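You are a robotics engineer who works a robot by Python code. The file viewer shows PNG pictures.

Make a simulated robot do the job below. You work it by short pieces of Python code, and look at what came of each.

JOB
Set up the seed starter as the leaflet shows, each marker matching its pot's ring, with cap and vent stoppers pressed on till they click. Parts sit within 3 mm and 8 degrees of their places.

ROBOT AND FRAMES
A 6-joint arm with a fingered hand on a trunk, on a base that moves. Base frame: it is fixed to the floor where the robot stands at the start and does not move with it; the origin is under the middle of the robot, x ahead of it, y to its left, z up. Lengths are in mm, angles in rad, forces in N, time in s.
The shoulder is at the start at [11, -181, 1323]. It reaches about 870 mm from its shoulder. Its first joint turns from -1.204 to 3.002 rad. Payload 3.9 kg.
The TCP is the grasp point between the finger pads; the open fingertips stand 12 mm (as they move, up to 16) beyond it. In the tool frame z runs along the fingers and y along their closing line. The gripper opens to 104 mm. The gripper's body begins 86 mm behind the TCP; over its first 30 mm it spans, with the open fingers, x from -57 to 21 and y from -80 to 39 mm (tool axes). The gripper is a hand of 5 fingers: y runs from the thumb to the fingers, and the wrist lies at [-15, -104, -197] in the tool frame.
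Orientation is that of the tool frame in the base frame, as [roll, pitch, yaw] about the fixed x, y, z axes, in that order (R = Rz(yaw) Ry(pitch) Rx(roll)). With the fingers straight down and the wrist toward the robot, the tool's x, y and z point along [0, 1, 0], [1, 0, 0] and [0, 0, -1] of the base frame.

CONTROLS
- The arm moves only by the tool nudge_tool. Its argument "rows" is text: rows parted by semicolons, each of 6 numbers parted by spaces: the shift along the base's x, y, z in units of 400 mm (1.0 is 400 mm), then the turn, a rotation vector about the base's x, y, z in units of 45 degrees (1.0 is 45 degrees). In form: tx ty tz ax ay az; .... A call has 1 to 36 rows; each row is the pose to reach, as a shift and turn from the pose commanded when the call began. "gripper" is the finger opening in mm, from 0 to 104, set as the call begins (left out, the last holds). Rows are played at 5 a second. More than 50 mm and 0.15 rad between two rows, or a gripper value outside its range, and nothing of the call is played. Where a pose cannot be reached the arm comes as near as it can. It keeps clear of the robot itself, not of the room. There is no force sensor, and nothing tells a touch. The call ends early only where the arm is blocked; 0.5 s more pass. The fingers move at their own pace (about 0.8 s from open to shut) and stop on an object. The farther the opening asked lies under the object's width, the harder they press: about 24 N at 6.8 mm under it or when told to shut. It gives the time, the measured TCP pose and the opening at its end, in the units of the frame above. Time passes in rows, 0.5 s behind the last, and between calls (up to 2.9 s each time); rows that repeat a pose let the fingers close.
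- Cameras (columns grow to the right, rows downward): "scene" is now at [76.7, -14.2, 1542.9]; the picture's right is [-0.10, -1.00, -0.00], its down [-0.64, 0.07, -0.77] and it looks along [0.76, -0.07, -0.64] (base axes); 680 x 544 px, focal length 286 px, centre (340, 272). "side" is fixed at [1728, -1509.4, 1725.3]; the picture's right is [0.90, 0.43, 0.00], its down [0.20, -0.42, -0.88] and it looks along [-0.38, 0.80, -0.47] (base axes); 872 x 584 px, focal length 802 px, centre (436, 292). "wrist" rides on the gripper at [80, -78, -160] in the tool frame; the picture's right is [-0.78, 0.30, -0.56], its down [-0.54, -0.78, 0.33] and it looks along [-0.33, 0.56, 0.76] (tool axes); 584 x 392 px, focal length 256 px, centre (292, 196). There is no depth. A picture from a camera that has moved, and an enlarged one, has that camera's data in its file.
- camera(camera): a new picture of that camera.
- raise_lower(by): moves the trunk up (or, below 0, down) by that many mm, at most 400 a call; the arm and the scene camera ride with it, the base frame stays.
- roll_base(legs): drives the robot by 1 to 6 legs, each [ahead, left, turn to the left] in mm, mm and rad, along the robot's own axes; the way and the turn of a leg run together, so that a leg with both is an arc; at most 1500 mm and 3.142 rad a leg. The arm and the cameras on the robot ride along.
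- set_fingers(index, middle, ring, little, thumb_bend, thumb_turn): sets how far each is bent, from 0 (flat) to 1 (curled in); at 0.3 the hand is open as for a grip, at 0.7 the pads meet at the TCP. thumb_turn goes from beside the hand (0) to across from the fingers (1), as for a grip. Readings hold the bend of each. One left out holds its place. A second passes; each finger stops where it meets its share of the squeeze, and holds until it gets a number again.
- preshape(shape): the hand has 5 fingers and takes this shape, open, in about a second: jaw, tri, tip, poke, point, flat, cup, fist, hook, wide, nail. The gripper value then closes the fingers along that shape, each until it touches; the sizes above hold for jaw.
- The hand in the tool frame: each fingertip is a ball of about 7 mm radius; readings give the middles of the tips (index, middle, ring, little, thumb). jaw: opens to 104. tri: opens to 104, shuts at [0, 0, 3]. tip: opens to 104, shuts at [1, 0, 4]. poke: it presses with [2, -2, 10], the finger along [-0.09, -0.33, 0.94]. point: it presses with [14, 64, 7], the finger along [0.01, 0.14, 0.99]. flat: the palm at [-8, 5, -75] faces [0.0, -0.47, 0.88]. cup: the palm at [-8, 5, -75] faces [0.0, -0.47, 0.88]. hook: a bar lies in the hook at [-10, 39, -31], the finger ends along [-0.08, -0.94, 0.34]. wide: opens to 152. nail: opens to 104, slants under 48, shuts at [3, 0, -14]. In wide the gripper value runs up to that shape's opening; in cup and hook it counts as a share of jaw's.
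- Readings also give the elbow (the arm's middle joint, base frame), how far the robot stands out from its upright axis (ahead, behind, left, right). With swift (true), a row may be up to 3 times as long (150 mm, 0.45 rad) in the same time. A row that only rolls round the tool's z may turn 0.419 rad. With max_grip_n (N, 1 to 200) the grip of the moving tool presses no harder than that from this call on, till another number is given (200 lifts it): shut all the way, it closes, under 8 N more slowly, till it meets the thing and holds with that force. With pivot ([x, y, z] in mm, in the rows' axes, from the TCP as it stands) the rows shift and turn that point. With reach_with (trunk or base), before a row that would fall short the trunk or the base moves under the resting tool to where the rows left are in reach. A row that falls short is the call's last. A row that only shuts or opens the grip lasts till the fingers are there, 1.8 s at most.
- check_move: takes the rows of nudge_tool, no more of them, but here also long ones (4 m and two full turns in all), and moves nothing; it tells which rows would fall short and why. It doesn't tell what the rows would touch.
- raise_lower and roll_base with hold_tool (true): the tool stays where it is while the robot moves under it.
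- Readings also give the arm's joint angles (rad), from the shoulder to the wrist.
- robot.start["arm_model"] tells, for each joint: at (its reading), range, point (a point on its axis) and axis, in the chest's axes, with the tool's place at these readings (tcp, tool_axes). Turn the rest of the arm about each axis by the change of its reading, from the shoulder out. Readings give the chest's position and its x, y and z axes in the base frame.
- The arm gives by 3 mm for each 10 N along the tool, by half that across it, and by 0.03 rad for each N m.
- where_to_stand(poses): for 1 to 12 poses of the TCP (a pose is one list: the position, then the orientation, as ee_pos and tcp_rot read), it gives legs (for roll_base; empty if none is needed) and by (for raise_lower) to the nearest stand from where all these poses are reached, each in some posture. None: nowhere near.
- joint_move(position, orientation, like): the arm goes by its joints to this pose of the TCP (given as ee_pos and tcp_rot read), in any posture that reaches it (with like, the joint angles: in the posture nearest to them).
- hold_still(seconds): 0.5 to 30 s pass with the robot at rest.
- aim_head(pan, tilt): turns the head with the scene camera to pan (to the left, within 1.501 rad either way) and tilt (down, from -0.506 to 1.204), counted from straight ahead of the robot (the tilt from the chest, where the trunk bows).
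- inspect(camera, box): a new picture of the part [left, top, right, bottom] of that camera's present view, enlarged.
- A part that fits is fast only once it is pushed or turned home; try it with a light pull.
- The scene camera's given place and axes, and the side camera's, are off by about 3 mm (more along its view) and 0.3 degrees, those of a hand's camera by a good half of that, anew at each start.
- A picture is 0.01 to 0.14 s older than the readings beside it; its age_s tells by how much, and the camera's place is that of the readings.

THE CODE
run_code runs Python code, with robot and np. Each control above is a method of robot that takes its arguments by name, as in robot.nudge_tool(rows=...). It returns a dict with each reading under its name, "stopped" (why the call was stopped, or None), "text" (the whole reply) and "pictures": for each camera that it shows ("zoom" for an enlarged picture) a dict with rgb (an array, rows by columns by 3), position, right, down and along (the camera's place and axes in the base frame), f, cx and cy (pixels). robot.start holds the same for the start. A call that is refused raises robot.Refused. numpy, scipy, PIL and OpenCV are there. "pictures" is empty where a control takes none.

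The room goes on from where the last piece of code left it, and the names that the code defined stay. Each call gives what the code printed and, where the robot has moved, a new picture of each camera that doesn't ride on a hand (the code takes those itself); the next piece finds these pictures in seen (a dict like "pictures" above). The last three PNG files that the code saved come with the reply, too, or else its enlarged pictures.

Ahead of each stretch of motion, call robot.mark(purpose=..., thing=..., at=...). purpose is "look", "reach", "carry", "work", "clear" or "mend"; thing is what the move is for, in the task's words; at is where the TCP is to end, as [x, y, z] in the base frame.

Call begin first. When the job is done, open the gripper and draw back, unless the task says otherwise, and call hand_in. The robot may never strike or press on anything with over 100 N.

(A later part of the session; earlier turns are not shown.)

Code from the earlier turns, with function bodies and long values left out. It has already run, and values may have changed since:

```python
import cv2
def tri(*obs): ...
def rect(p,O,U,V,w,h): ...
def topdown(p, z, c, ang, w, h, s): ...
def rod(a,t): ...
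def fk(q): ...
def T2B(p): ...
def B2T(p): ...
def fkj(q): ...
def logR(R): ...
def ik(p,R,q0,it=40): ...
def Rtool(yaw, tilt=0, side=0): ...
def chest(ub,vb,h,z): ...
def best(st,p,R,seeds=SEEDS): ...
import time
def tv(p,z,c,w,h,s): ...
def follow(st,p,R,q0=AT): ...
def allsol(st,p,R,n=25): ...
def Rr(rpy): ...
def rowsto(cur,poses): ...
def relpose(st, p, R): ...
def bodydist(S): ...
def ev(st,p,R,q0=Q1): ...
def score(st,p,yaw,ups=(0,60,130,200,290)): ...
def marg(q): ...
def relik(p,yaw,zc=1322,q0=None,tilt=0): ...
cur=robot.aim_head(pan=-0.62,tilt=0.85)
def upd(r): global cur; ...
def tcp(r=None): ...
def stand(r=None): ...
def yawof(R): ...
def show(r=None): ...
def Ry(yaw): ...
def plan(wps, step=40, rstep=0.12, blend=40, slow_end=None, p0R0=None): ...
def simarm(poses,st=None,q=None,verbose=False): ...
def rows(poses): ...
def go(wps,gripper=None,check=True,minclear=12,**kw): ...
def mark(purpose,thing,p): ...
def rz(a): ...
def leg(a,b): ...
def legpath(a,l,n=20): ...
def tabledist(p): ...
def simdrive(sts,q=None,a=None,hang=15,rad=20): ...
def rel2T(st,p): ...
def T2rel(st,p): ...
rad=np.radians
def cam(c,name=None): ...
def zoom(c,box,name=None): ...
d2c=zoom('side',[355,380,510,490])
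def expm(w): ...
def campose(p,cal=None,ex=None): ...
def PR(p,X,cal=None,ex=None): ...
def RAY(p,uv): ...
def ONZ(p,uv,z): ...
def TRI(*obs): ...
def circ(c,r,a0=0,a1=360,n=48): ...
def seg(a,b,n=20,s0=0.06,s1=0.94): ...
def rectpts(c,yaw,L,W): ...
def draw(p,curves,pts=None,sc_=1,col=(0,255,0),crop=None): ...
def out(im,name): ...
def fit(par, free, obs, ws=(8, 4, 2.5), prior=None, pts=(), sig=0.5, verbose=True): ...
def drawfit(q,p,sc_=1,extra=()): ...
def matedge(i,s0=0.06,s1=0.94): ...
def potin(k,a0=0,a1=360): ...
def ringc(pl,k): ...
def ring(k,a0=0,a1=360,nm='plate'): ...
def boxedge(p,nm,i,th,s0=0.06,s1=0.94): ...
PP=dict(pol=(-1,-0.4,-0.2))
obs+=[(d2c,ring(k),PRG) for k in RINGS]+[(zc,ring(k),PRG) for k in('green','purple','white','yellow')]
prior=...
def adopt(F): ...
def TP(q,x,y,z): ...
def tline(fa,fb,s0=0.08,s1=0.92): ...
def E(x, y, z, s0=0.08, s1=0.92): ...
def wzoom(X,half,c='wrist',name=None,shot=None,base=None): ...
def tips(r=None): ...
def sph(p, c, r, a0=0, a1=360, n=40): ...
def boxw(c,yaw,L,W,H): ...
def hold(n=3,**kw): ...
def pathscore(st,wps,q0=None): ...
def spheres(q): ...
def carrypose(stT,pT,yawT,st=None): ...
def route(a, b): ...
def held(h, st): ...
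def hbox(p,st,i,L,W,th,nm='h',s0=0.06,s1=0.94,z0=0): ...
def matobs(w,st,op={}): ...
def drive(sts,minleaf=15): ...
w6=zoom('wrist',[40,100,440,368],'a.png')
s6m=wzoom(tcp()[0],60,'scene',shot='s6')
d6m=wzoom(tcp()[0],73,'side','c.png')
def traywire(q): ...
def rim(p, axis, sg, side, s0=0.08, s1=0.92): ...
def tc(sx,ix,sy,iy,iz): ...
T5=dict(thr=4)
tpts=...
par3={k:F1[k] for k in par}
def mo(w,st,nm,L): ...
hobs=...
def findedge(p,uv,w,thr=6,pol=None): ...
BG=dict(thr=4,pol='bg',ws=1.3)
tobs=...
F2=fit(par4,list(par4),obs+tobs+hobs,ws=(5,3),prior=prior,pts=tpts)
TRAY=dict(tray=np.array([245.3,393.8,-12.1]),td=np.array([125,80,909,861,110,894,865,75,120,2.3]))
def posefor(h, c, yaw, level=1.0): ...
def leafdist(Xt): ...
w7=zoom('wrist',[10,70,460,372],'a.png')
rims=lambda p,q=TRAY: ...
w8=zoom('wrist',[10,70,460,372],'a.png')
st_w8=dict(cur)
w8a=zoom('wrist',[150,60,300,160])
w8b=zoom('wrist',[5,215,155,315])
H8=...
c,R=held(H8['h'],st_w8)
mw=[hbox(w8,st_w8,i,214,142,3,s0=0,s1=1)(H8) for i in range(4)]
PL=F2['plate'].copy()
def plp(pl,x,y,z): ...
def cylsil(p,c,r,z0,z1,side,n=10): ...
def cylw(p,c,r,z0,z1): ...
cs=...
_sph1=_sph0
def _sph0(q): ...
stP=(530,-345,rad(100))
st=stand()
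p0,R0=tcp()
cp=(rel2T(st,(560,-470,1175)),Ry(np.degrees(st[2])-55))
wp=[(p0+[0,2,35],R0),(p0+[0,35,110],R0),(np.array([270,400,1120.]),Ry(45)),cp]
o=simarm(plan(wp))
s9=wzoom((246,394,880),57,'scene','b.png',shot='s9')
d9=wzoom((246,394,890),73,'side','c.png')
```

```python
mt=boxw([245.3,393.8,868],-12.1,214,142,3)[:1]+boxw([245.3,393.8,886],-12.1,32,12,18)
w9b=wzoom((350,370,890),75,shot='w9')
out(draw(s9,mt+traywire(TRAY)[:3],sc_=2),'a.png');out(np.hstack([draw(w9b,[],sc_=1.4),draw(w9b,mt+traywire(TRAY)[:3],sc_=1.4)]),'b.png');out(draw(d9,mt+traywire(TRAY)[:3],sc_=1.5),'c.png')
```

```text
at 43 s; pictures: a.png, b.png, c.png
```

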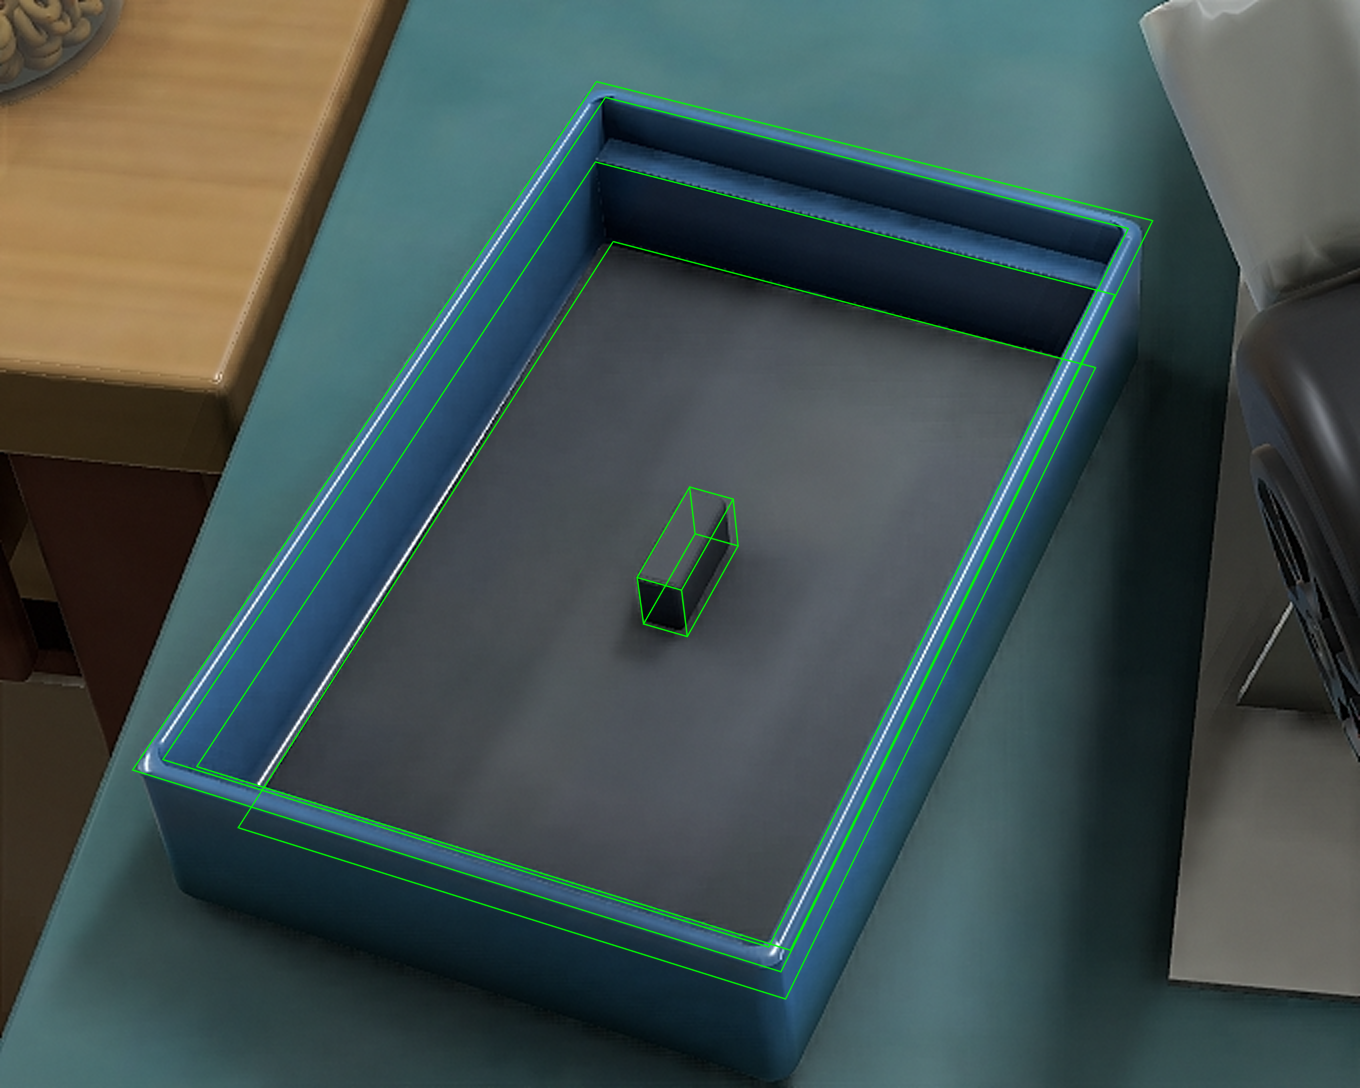

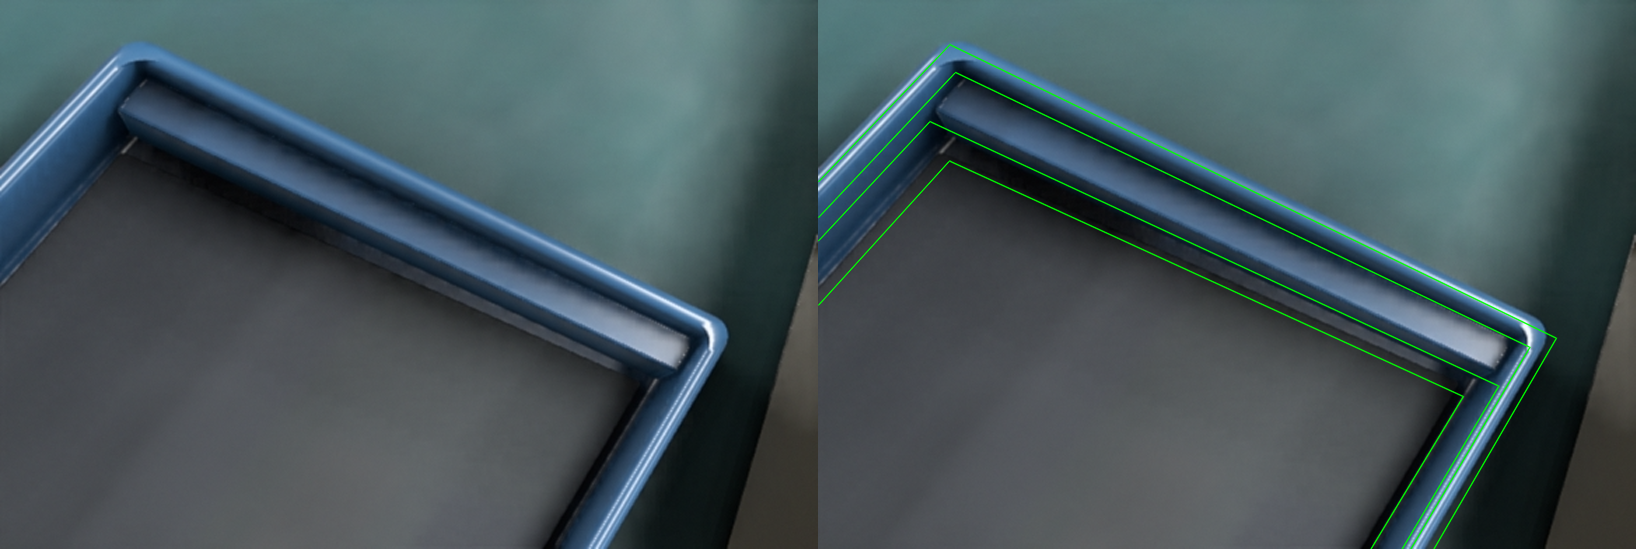

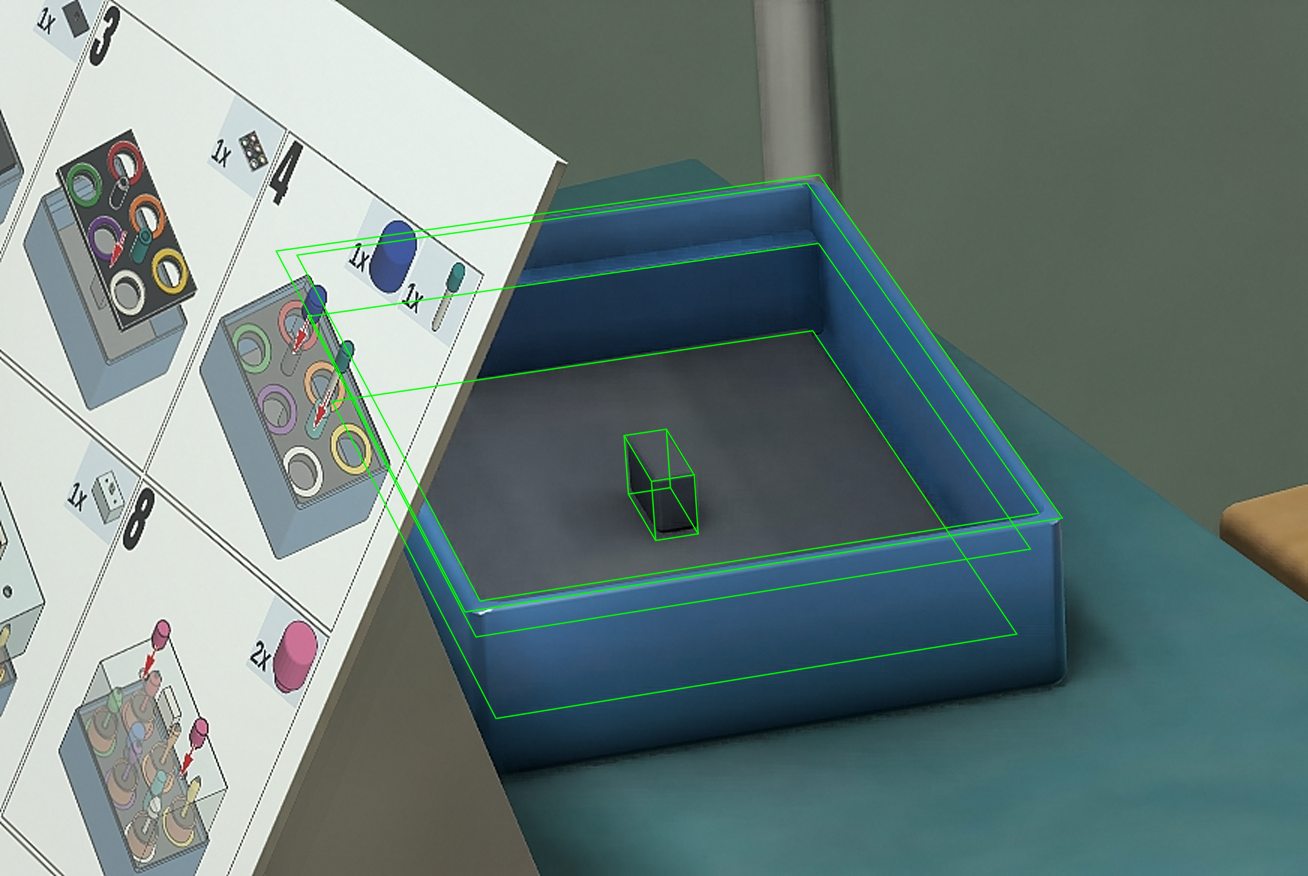

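```python
from scipy.optimize import minimize
def route(a,b,n=6,clear=52):
    a=np.array(a[:3],float);b=np.array(b[:3],float);fwd=a[1]<-300 and a[0]>0
    f,l=(a,b) if fwd else (b,a)
    def pts(x):
        c=[f[:2],np.array([x[0],x[1]])*100,np.array([x[2],x[3]])*100,l[:2]];t=np.linspace(0,1,120)[:,None]
        B=(1-t)**3*c[0]+3*(1-t)**2*t*c[1]+3*(1-t)*t*t*c[2]+t**3*c[3];s=np.r_[0,np.cumsum(np.linalg.norm(np.diff(B,axis=0),axis=1))]
        k=np.linspace(0,1,n+1);return np.stack([np.interp(k*s[-1],s,B[:,0]),np.interp(k*s[-1],s,B[:,1]),f[2]+k*(l[2]-f[2])],1)
    lim=min(284+clear,tabledist(f)-1,tabledist(l)-1)
    def cost(x):
        p=pts(x);L=np.array([leg(p[i],p[i+1]) for i in range(n)]);ang=np.unwrap(np.arctan2(L[:,1],L[:,0]))
        d=np.array([tabledist(s) for i in range(n) for s in legpath(p[i],L[i],6)])
        return np.linalg.norm(L[:,:2],axis=1).sum()+300*(np.diff(ang)**2).sum()+0.5*(np.maximum(0,lim-d)**2).sum()
    so=minimize(cost,[f[0]/300-1,-4,-4,-3],method='Nelder-Mead',options=dict(xatol=0.02,fatol=0.3));p=[tuple(x) for x in pts(so.x)]
    return p[1:] if fwd else p[::-1][1:]
rt=route(stand(),stP);print(np.array(rt));print(simdrive(rt))
mark('reach','ring plate',(973,232,888))
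drive(rt)
w10=cam('wrist','a.png');w10['shot']='w10'
```

```text
[[-360.42    8.49    0.92]
 [-280.51 -194.34    1.09]
 [-116.19 -335.92    1.25]
 [  95.22 -390.15    1.42]
 [ 314.26 -384.66    1.58]
 [ 530.   -345.      1.75]]
([[-152.4114455686897, -157.65979457191258, 0.16466938103521145], [-128.4057962513043, -176.4818734865421, 0.16466938103521123], [-66.11676420802505, -206.83633773028527, 0.16466938103521134], [-3.0494489601793395, -218.48264603180434, 0.16466938103521134], [21.35724469841341, -218.31731154087353, 0.16466938103521134], [19.650765410532692, -218.71821229255926, 0.16466938103521134]], array([ 51.,  35., 144., 290.]))
t 54.0 tcp [ 887.3  297.6 1175.5] yaw 45.46 zaxis [-0.0017, 0.0054, -1.0] grip 28.5 stand (523.1 -339.3 100.29 1322) q [0.932, 0.389, 0.0, 1.401, -0.176, -1.845, 0.613]
clear [ 51.  35. 144. 290.] None
at 54 s; pictures: scene, side, a.png
```

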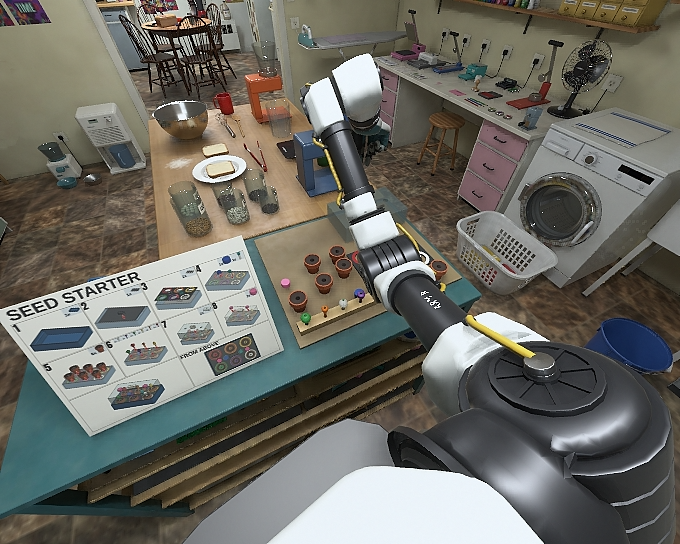

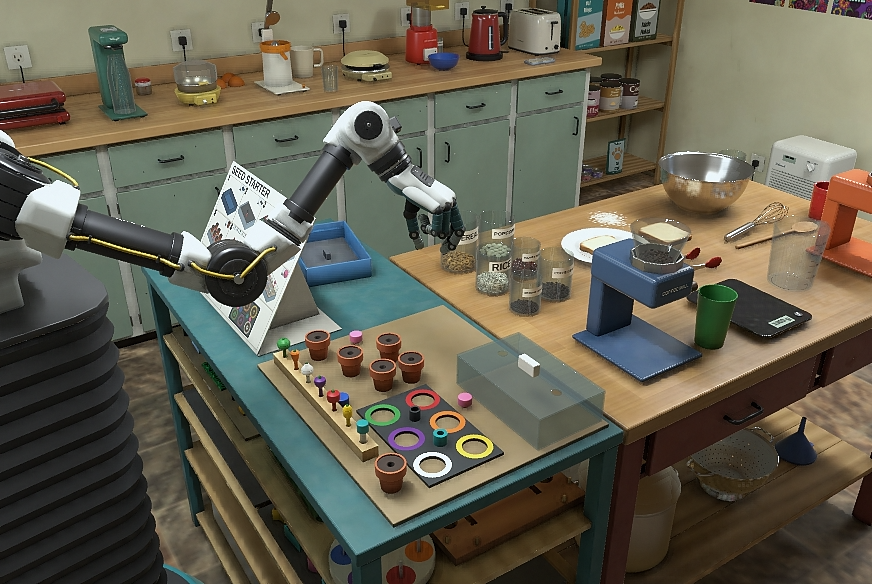

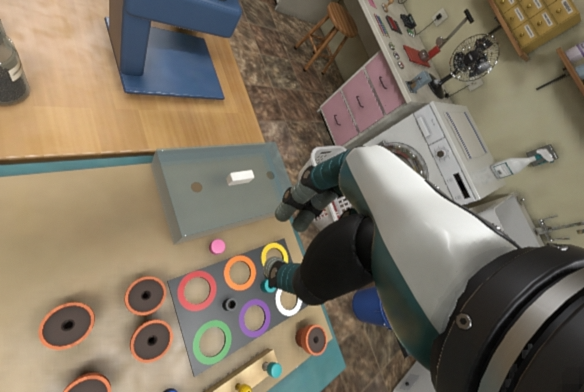

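```python
w10z=zoom('wrist',[110,232,350,392]);w10z['shot']='w10';w10d=zoom('wrist',[135,135,305,250]);w10d['shot']='w10'
s10=wzoom((730,230,900),57,'scene',shot='s10')
go([((960,240,1020),Ry(8)),((972.9,231.9,935),Ry(0.85))],gripper=104)
w11=cam('wrist','a.png');w11['shot']='w11';st_w11=dict(cur)
w11z=wzoom(PL[:3],150,name='b.png',shot='w11')
d11=wzoom(PL[:3]+[0,0,25],85,'side','c.png');print(cur['fingertips'])
```

```text
t 56.4 tcp [973.2 232.7 934.7] yaw 1.00 zaxis [0.0015, 0.003, -1.0] grip 96.7 stand (523.1 -339.3 100.29 1322) q [0.567, 0.429, 0.0, 1.105, -0.291, -1.656, 1.473]
[[7.9, 53.4, 3.7], [-9.2, 59.3, 4.1], [-25.4, -6.8, -54.8], [-36.4, -8.0, -61.7], [-0.1, -58.4, 1.6]]
at 57 s; pictures: scene, side, a.png, b.png, c.png
```

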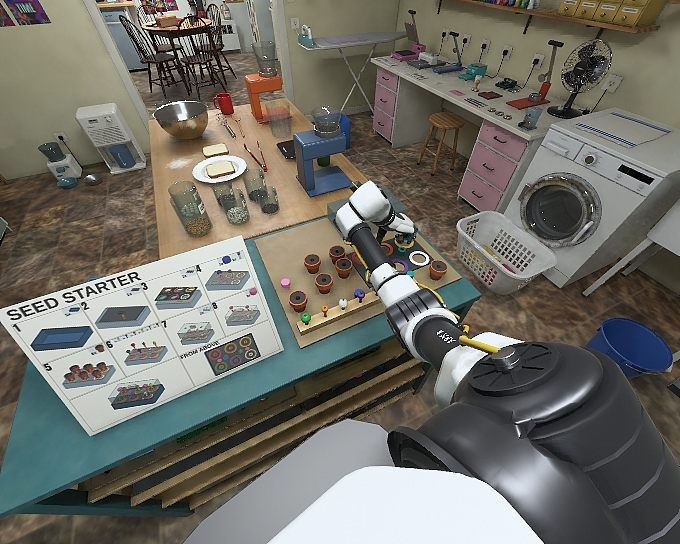

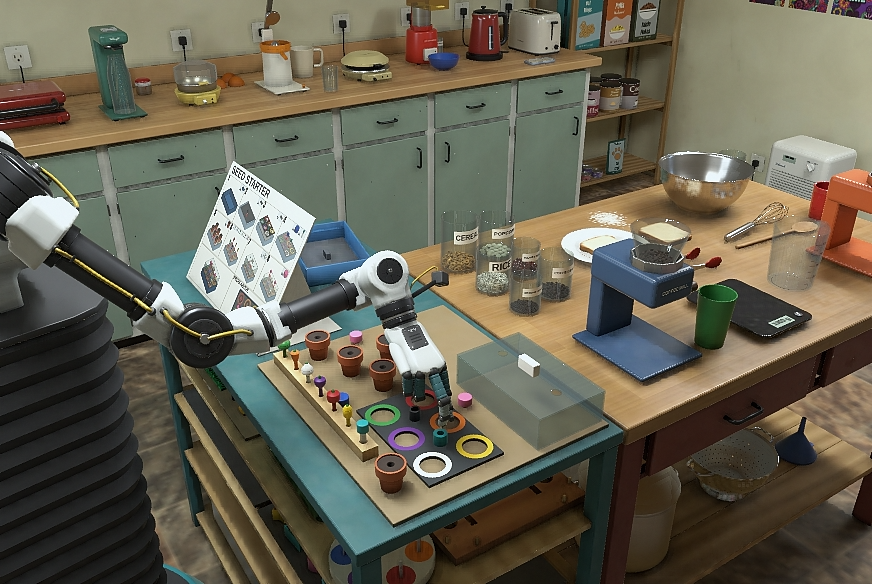

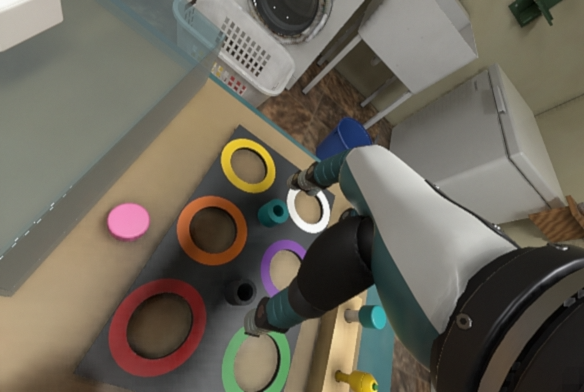

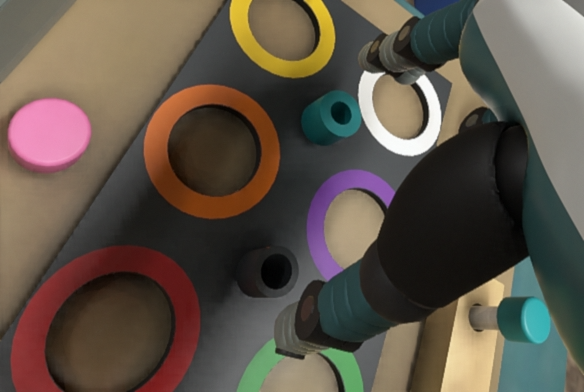

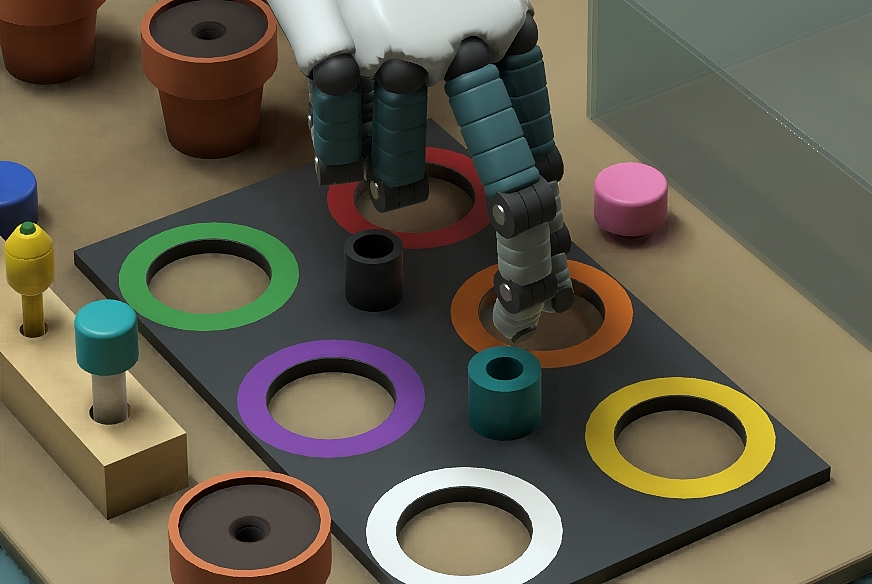

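```python
print(cur['bend'])
def vis(*polys):
    from matplotlib.path import Path
    ps=[Path(np.array(p)) for p in polys]
    return lambda m:~np.any([p.contains_points(m) for p in ps],axis=0)
def vis(*polys):
    ps=[np.array(p,np.float32) for p in polys]
    return lambda m:np.array([all(cv2.pointPolygonTest(p,(float(x),float(y)),False)<0 for p in ps) for x,y in m])
def hole(k,nm='plate'): return lambda q:circ(ringc(q[nm],k),21.5,0,360,32)
w11r=zoom('wrist',[90,260,287,392]);w11r['shot']='w11';w11y=zoom('wrist',[165,130,345,251]);w11y['shot']='w11'
RO=dict(pol=(1,1,1),thr=8)
cobs=[(w10z,ring(k),RO) for k in('red','green','purple','orange')]+[(w10z,potin(k),PP) for k in('pB','pE')]+[(w11r,ring('red'),RO),(w11z,ring('orange'),RO),(w11y,ring('yellow'),RO),(w11z,ring('white',190,400),RO),(w11z,ring('purple',20,130),RO)]+[(s10,potin(k),PP) for k in('pA','pC','pD')]
par5={k:F2[k] for k in par3}
for s_ in('w10','w11','s10'):par5['ex_'+s_]=np.zeros(6);prior['ex_'+s_]=prior['ex_w1']
fr=[k for k in par5 if k not in('tray','td','ex_w1','ex_s6')]
t0=time.time();F3=fit(par5,fr,obs+cobs+[o for o in hobs if o[0] is not s6m and o[0] is not d6m and o[0] is not w6],ws=(6,3),prior=prior);print(time.time()-t0)
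out(np.hstack([drawfit(F3,w10z,1.4),drawfit(F3,w11z,1.4)]),'a.png')
```

```text
[0.33, 0.3, 0.95, 0.96, 0.35, 0.98]
cal_scene [-0.16 -2.39  1.86 -0.09 -0.25  1.97] +- [0.81, 1.01, 1.03, 0.84, 1.04, 1.23]
cal_side [-0.17 -0.74 -0.13  0.4   0.54 -3.34] +- [0.44, 1.02, 0.64, 1.54, 1.29, 1.55]
cal_wrist [-2.89 -2.48 -2.31  0.34  1.36 -1.46] +- [1.0, 0.98, 1.05, 0.8, 0.55, 1.06]
ex_w2 [ 0.17 -0.28  0.52 -0.3  -0.22 -0.34] +- [0.64, 0.64, 0.66, 0.32, 0.33, 0.3]
ex_s2 [-0.12  0.27 -0.02 -0.05 -0.11  0.23] +- [0.52, 0.55, 0.65, 0.35, 0.34, 0.36]
ex_s0 [-0.17 -0.55 -0.01 -0.25  0.05 -0.11] +- [0.53, 0.59, 0.63, 0.38, 0.37, 0.39]
mat [742.75 412.84 870.36  -0.25 214.35 142.22] +- [0.41, 0.28, 1.35, 0.07, 0.22, 0.15]
potz [913.88  21.38] +- [1.34, 0.03]
pA [736.33 292.83] +- [0.34, 0.27]
pB [818.39 294.19] +- [0.35, 0.28]
pC [737.68 207.59] +- [0.33, 0.28]
pD [651.22 180.2 ] +- [0.34, 0.31]
pE [812.97 236.02] +- [0.34, 0.28]
plate [974.91 231.7  873.     0.86  80.16  42.1   31.08] +- [0.39, 0.38, 1.35, 0.07, 0.09, 0.05, 0.03]
ex_w3 [ 0.05  0.37 -0.74  0.42 -0.05 -0.01] +- [0.7, 0.73, 0.66, 0.28, 0.29, 0.26]
ex_w5 [ 0.35 -0.55 -0.42 -0.34  0.15  0.32] +- [0.75, 0.75, 0.71, 0.31, 0.33, 0.34]
ex_w6 [ 0.  0. -0.  0. -0.  0.] +- [0.8, 0.8, 0.8, 0.4, 0.4, 0.4]
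ex_s5 [ 0.19 -0.51  0.26  0.05  0.12 -0.25] +- [0.63, 0.66, 0.71, 0.36, 0.35, 0.38]
h5 [ 1.24 -1.04 16.81 -1.74  0.27  2.03] +- [0.41, 0.42, 1.35, 0.05, 0.06, 0.09]
h6 [-1.02 -2.94 21.24 -2.47 -0.79 -0.02] +- [1000.0, 1000.0, 1000.0, 1000.0, 1000.0, 1000.0]
ex_w10 [-0.34  0.18 -0.08  0.19  0.12  0.24] +- [0.63, 0.66, 0.66, 0.32, 0.31, 0.31]
ex_w11 [-0.53  0.02  0.48  0.05  0.1  -0.28] +- [0.68, 0.69, 0.65, 0.32, 0.34, 0.3]
ex_s10 [ 0.1   0.68 -0.16  0.25 -0.07  0.16] +- [0.55, 0.56, 0.7, 0.36, 0.35, 0.37]
res [(20, 0.21), (20, 0.08), (20, 0.06), (20, 0.05), (20, 0.04), (20, 0.05), (20, 0.16), (20, 0.05), (20, 0.08), (20, 0.09), (20, 0.09), (20, 0.11), (20, 0.04), (20, 0.05), (20, 0.05), (32, 0.18), (32, 0.24), (32, 0.12), (32, 0.07), (32, 0.04), (32, 0.08), (32, 0.09), (32, 0.06), (32, 0.05), (32, 0.07), (32, 0.07), (32, 0.09), (32, 0.07), (32, 0.06), (30, 0.07), (30, 0.08), (32, 0.08), (32, 0.1), (32, 0.07), (32, 0.08), (31, 0.08), (32, 0.16), (32, 0.03), (32, 0.04), (32, 0.17), (32, 0.15), (32, 0.12), (31, 0.06), (32, 0.11), (32, 0.16), (29, 0.17), (32, 0.05), (32, 0.08), (32, 0.06), (32, 0.08), (20, 0.04), (20, 0.06), (20, 0.07), (20, 0.1), (19, 0.04), (19, 0.22), (20, 0.05), (20, 0.14), (20, 0.07), (20, 0.13), (20, 0.07), (20, 0.11), (20, 0.38), (16, 0.13)]
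42.75414991378784
at 59 s; pictures: a.png
```

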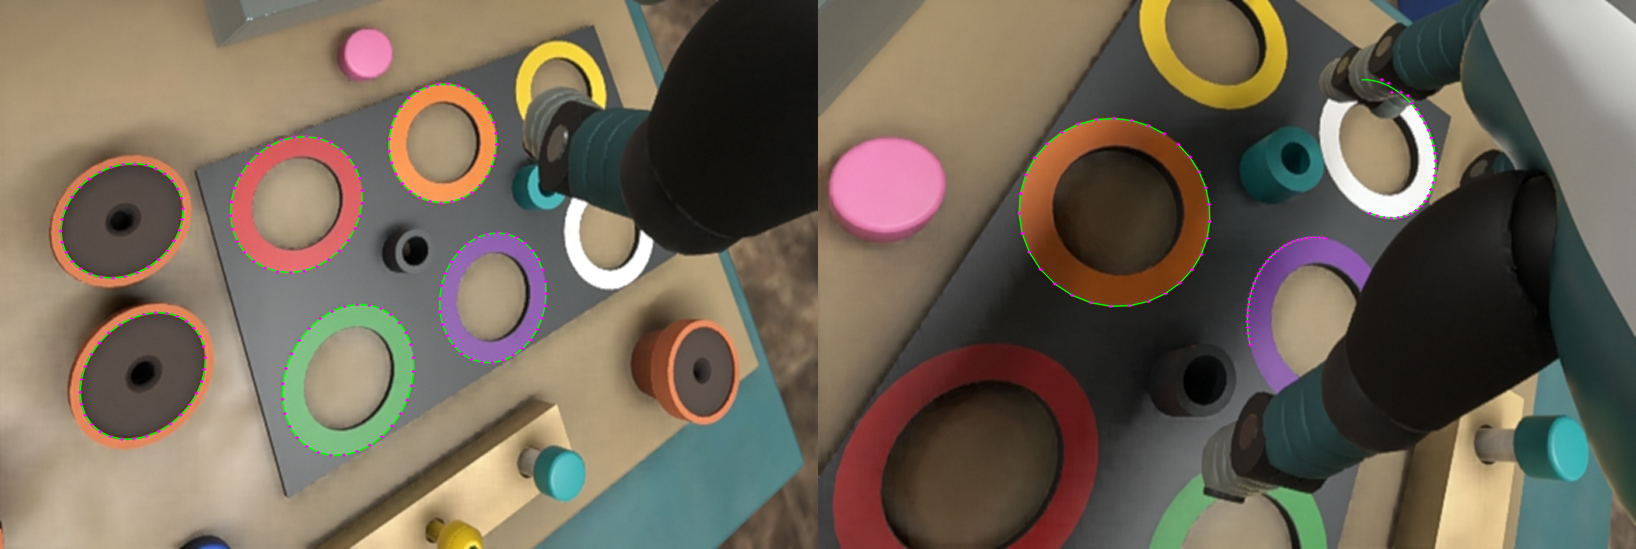

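```python
class Track(dict):
    def __init__(s,d):super().__init__(d);s.used=set()
    def __getitem__(s,k):s.used.add(k);return super().__getitem__(k)
    def get(s,k,d=None):
        s.used.add(k);return super().get(k,d)
EXS=np.array([.9,.9,.9,.4,.4,.4])
def fit(par,free,obs,ws=(8,4,2.5),prior=None,pts=(),sig=0.5,verbose=True,shots=False,quiet=()):
    q={k:np.array(v,float).reshape(-1).copy() for k,v in par.items() if not k.startswith('_')};prior={k:v for k,v in (prior or {}).items() if k in q};free=list(free)
    if shots:
        for o in list(obs)+list(pts):
            s=o[0].get('shot')
            if s is not None:
                k='ex_'+s;q.setdefault(k,np.zeros(6));prior[k]=(0,EXS)
                if k not in free: free.append(k)
    sl=[]
    for k in free:
        nm,idx=(k,range(len(q[k]))) if isinstance(k,str) else k
        sl+=[(nm,i) for i in idx]
    x0=np.array([q[n][i] for n,i in sl]);cols={}
    for j,(n,i) in enumerate(sl):cols.setdefault(n,[]).append((j,i))
    def pj(p,X,q): return PR(p,X,q.get('cal_'+p['cam']),q.get('ex_'+str(p.get('shot'))))
    def jac(f):
        t=Track(q);r=f(t);J=np.zeros((len(r),len(sl)))
        for n in t.used:
            for j,i in cols.get(n,[]):
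                q[n][i]+=1e-3;J[:,j]=(f(q)-r)*1e3;q[n][i]-=1e-3
        return r,J
    for w in ws:
        meas=[]
        for o in obs:
            op=o[2] if len(o)>2 else {}
            m,n,ok=findedge(o[0],pj(o[0],o[1](q),q),w*op.get('ws',1),op.get('thr',6),op.get('pol'))
            if 'mask' in op: ok&=op['mask'](m)
            meas.append((m,n,ok,op.get('sig',sig)))
        rs=[];Js=[];rob=[];wt=[]
        for it in range(2):
            rs=[];Js=[];rob=[];wt=[]
            for o,(m,n,ok,sg) in zip(obs,meas):
                if not ok.any():continue
                r,J=jac(lambda q:((pj(o[0],o[1](q),q)-m)*n).sum(1)[ok]/sg);rs.append(r);Js.append(J);rob.append(np.ones(len(r)));wt.append(np.full(len(r),min(1,12/ok.sum())))
            for p,fn,uv,sg in pts:
                r,J=jac(lambda q:(pj(p,fn(q),q)-np.array(uv)).ravel()/sg);rs.append(r);Js.append(J);rob.append(0*r);wt.append(0*r+1)
            for k,pr in prior.items():
                r,J=jac((lambda q:((q[k]-pr[0])/pr[1]).ravel()) if not callable(pr) else pr);rs.append(r);Js.append(J);rob.append(0*r);wt.append(0*r+1)
            r=np.concatenate(rs);J=np.vstack(Js);rob=np.concatenate(rob);wt=np.concatenate(wt);dx=np.zeros(len(sl))
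            for k in range(12):
                e=r+J@dx;sc2=max(4,64/2**k) if it==0 else 4;W=wt/(1+rob*e*e/sc2);H=J.T@(J*W[:,None])+1e-4*np.eye(len(sl));dx=-np.linalg.solve(H,J.T@(W*r))
            for (n,i),d in zip(sl,dx):q[n][i]+=d
    sd_=np.sqrt(np.diag(np.linalg.inv(H)));q['_sd']={}
    for (nm,i),v in zip(sl,sd_):q['_sd'].setdefault(nm,[]).append(round(float(v),2))
    q['_meas']=meas;q['_obs']=obs
    q['_res']=[(int(ok.sum()),round(float(np.median(np.abs(((pj(o[0],o[1](q),q)-m)*n).sum(1)[ok]))),2) if ok.any() else None) for o,(m,n,ok,sg) in zip(obs,meas)]
    if verbose:
        for nm in q['_sd']:
            if not any(nm.startswith(s) for s in quiet): print(nm,q[nm].round(2),'+-',q['_sd'][nm])
        print('res',q['_res'] if len(obs)<16 else [(i,r) for i,r in enumerate(q['_res']) if r[1] is None or r[1]>0.3])
    return q
BIG=1e3
prior['mat']=(np.array([742,412,871,0,214,142]),np.array([BIG,BIG,BIG,BIG,.1,.1]))
prior['plate']=(np.array([974,232,873,0,80,42,31]),np.array([BIG,BIG,BIG,BIG,.02,.02,.03]))
prior['td']=(np.array([125,80,909,861,110,894,865,75,120,2.3]),np.array([1,1,5,1,.5,5,5,.7,.5,0.3]))
# tray edges that are sure, now with the close wrist views
for p_ in (w8,w8a,w8b):p_['shot']='w8'
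tob2=[o for i,o in enumerate(tobs) if i not in(0,5,12,14)]+[(w9b,rim(w9b,'y',1,1),BG),(w9b,rim(w9b,'x',-1,1,0.75,0.95),BG),(s9,rim(s9,'y',1,1),BG),(s9,E((1,4),None,5,0.15),T5),(s9,E((1,8),None,5,0.15),T5),(w7,rim(w7,'y',-1,1),BG),(w7,rim(w7,'x',-1,1,0.08,0.55),BG),(w8,rim(w8,'y',-1,1,0.1,0.8),BG),(w8a,rim(w8a,'x',1,1,0.08,0.3),dict(thr=6,pol='rb')),(w8,rim(w8,'x',-1,1,0.1,0.5),BG),(d9,rim(d9,'x',1,1,0.35),dict(BG,ws=2))]
GP={k:v for k,v in F3.items() if not k.startswith('_')};GP['tray']=TRAY['tray'];GP['td']=TRAY['td']
GO=obs+cobs+hobs+tob2;GPT=list(tpts)
t0=time.time();F4=fit(GP,list(GP),GO,ws=(5,3),prior=prior,pts=GPT,shots=True);print(time.time()-t0)
out(np.hstack([drawfit(F4,w9b,1.4),drawfit(F4,w8,1.4)]),'a.png');out(np.hstack([drawfit(F4,w7,1.4),drawfit(F4,w8a,1.4)]),'b.png')
```

```text
cal_scene [-1.23 -3.79  0.63  0.92 -1.47  2.93] +- [0.6, 0.75, 0.69, 0.6, 0.88, 0.97]
cal_side [-0.58 -1.93 -0.73  2.   -0.46 -0.6 ] +- [0.37, 0.58, 0.4, 0.96, 1.17, 0.8]
cal_wrist [-1.95 -1.76 -3.58 -0.35  1.53 -1.75] +- [0.76, 0.71, 0.68, 0.7, 0.47, 0.94]
ex_w1 [ 0.09  0.3   0.15 -0.06 -0.2  -0.17] +- [0.84, 0.75, 0.82, 0.35, 0.36, 0.37]
ex_w2 [ 0.31 -0.52  0.41 -0.29 -0.14 -0.1 ] +- [0.67, 0.65, 0.7, 0.31, 0.32, 0.28]
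ex_s2 [ 0.15  0.53  0.19 -0.08  0.16  0.06] +- [0.5, 0.56, 0.68, 0.35, 0.33, 0.35]
ex_s0 [ 0.06  0.2  -0.05 -0.08 -0.02 -0.11] +- [0.49, 0.54, 0.6, 0.36, 0.35, 0.38]
mat [742.41 412.69 870.84  -0.16 213.97 141.96] +- [0.29, 0.25, 1.19, 0.05, 0.08, 0.07]
potz [914.35  21.34] +- [1.19, 0.02]
pA [736.2  292.85] +- [0.27, 0.24]
pB [818.09 294.34] +- [0.28, 0.26]
pC [737.68 207.78] +- [0.28, 0.24]
pD [651.41 180.32] +- [0.28, 0.24]
pE [812.75 236.27] +- [0.28, 0.26]
plate [974.44 232.17 873.6    0.94  80.    42.01  31.01] +- [0.3, 0.31, 1.19, 0.04, 0.02, 0.02, 0.02]
tray [246.52 393.8  -11.95] +- [0.28, 0.28, 0.05]
td [125.25  80.17 908.27 861.   110.45 893.37 864.19  74.17 120.01   2.64] +- [0.17, 0.14, 1.2, 1.0, 0.12, 1.2, 1.2, 0.22, 0.14, 0.29]
ex_w3 [ 0.24  0.71 -0.88  0.62 -0.13  0.08] +- [0.76, 0.79, 0.7, 0.26, 0.27, 0.22]
ex_w5 [ 0.36 -0.51 -0.42 -0.2   0.13  0.49] +- [0.83, 0.82, 0.76, 0.29, 0.3, 0.32]
ex_w6 [ 0.49  1.28 -1.16 -0.05  0.1   0.41] +- [0.7, 0.71, 0.7, 0.28, 0.26, 0.22]
ex_s5 [-0.27 -0.95  0.28  0.14  0.43 -0.44] +- [0.64, 0.66, 0.76, 0.35, 0.33, 0.37]
ex_s6 [-0.37 -0.64 -0.23 -0.15 -0.5   0.42] +- [0.51, 0.59, 0.71, 0.35, 0.34, 0.36]
h5 [ 1.52 -1.17 16.88 -1.81  0.28  2.09] +- [0.27, 0.4, 1.19, 0.04, 0.06, 0.07]
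h6 [-1.94 -3.39 21.8  -2.49 -0.81  0.05] +- [0.3, 0.31, 1.18, 0.04, 0.03, 0.05]
ex_w10 [-0.23  0.04  0.01  0.11  0.1   0.43] +- [0.65, 0.69, 0.7, 0.32, 0.31, 0.29]
ex_w11 [-0.62 -0.17  0.33  0.29  0.11 -0.4 ] +- [0.72, 0.73, 0.68, 0.3, 0.31, 0.24]
ex_s10 [ 0.21  0.7  -0.12  0.19 -0.07  0.15] +- [0.54, 0.57, 0.76, 0.36, 0.35, 0.37]
ex_w9 [-0.41 -0.79 -0.61 -0.22  0.29 -0.18] +- [0.79, 0.78, 0.84, 0.35, 0.34, 0.39]
ex_s9 [ 0.16 -0.03 -0.05 -0.   -0.03 -0.06] +- [0.56, 0.88, 0.76, 0.4, 0.37, 0.4]
ex_w7 [ 0.1  -0.57  0.18 -0.42 -0.17 -0.39] +- [0.79, 0.83, 0.81, 0.33, 0.26, 0.33]
ex_w8 [-0.6   0.01  1.53  0.18  0.   -0.24] +- [0.78, 0.82, 0.78, 0.27, 0.24, 0.26]
res [(66, (20, 0.37)), (93, (17, 0.36)), (100, (20, 0.35))]
4.589062213897705
at 59 s; pictures: a.png, b.png
```

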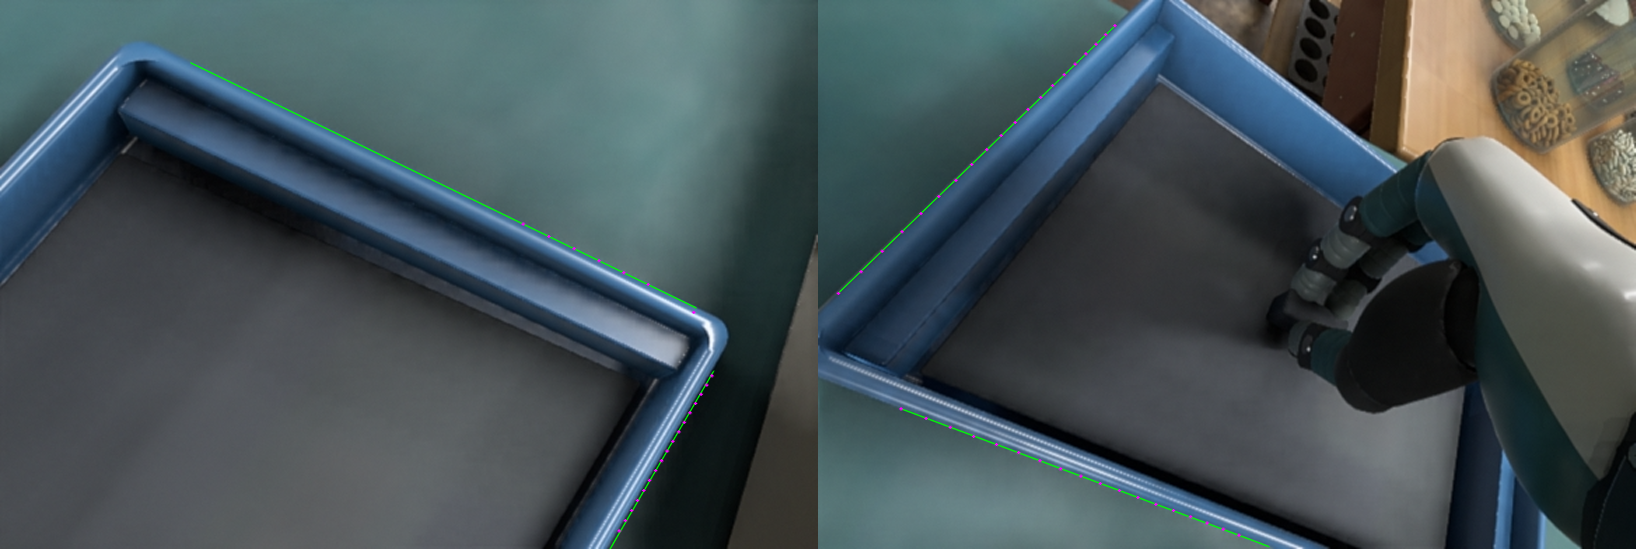

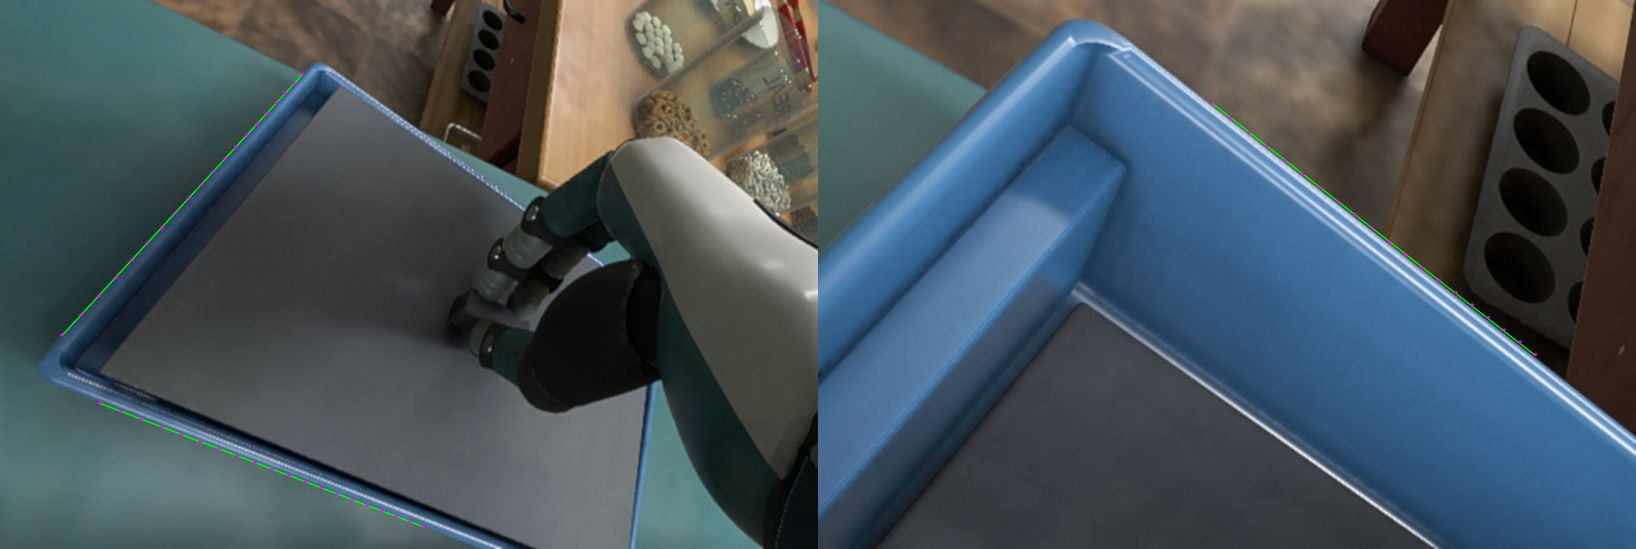

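```python
adopt(F4);GP={k:v for k,v in F4.items() if not k.startswith('_')};PL=F4['plate'].copy();TRAY=dict(tray=F4['tray'].copy(),td=F4['td'].copy())
upd(robot.set_fingers(index=0.24,middle=0.25,thumb_bend=0.25));show();print(cur['fingertips'],cur['bend'])
wzoom(PL[:3]+[0,0,25],85,'side','c.png')
```

```text
t 61.9 tcp [973.3 232.8 935. ] yaw 1.00 zaxis [0.0015, 0.003, -1.0] grip 115.8 stand (523.1 -339.3 100.29 1322) q [0.567, 0.429, 0.0, 1.105, -0.291, -1.656, 1.471]
[[7.1, 66.6, -0.7], [-11.1, 68.2, 3.6], [-25.4, -6.8, -54.8], [-36.4, -8.0, -61.7], [0.4, -64.3, -0.1]] [0.24, 0.25, 0.95, 0.96, 0.27, 0.97]
at 62 s; pictures: scene, side, c.png
```

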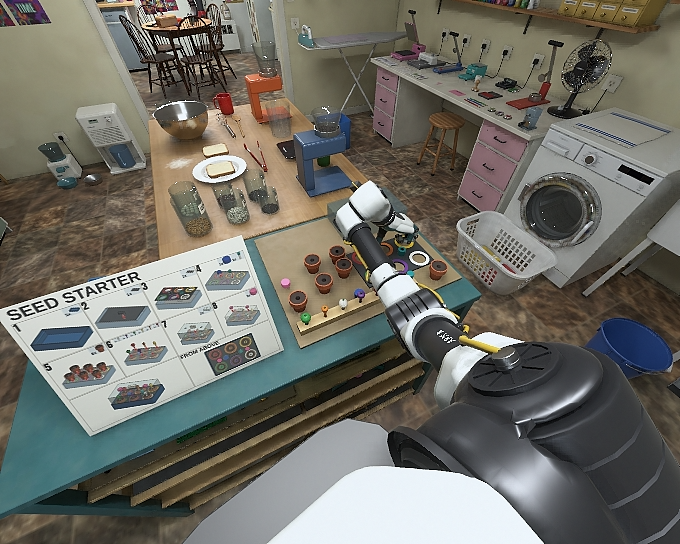

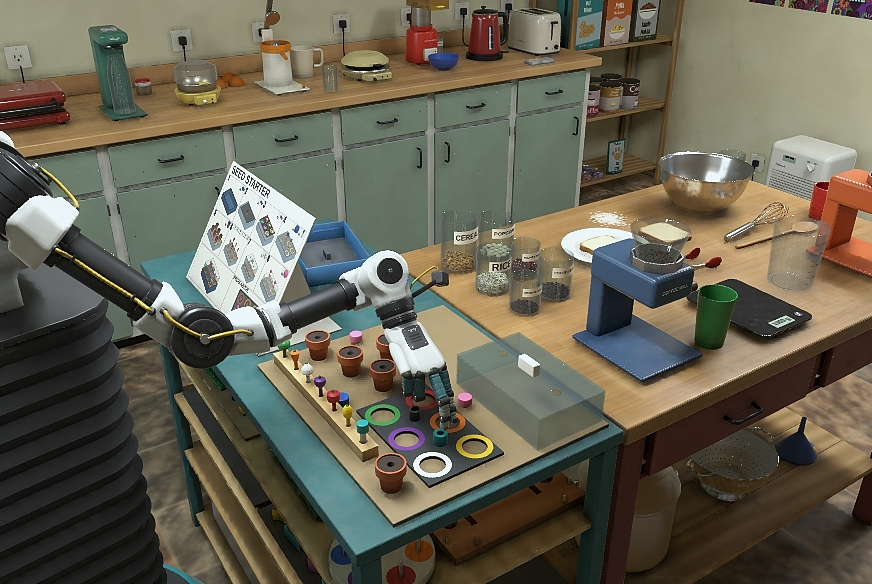

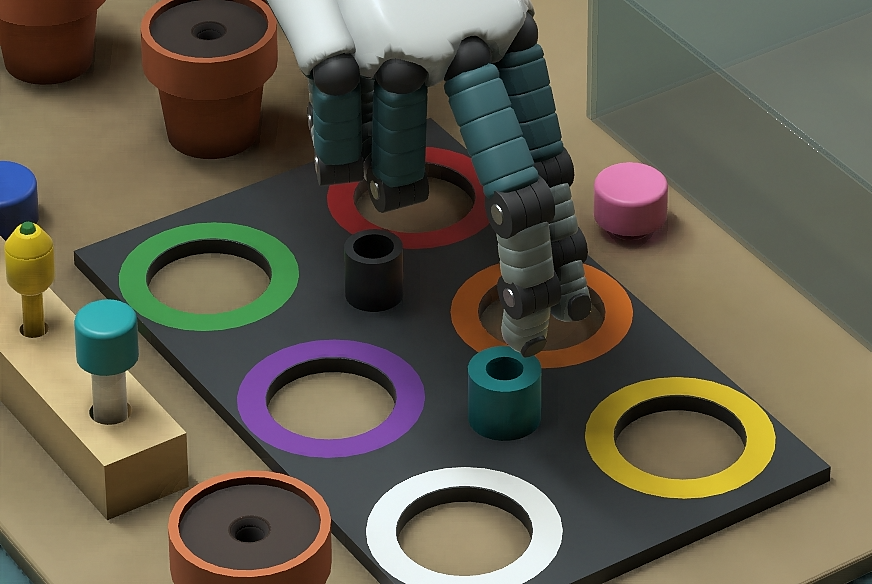

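```python
go([((974.4,232.5,886.8),Ry(0.94))],step=22,slow_end=6)
d12=wzoom(PL[:3]+[0,0,15],73,'side','b.png')
hold(1,gripper=0,max_grip_n=200)
w12=cam('wrist');w12['shot']='w12';st_w12=dict(cur)
w12z=wzoom(PL[:3],170,name='a.png',shot='w12');d12=wzoom(PL[:3]+[0,0,15],73,'side','c.png')
```

```text
t 63.3 tcp [972.8 232.8 887.2] yaw 0.83 zaxis [-0.0016, -0.0, -1.0] grip 116.0 stand (523.1 -339.3 100.29 1322) q [0.567, 0.398, 0.0, 0.96, -0.314, -1.527, 1.531]
t 64.3 tcp [973.2 232.  889.3] yaw 0.83 zaxis [-0.0016, 0.001, -1.0] grip 96.2 stand (523.1 -339.3 100.29 1323) q [0.567, 0.4, 0.0, 0.96, -0.314, -1.529, 1.531]
   tips [[9.5, 53.6, 3.4], [-10.2, 55.0, 3.6], [-0.2, -55.1, 2.7]] [0.33, 0.33, 0.97, 0.98, 0.32, 0.98]
at 64 s; pictures: scene, side, b.png, a.png, c.png
```

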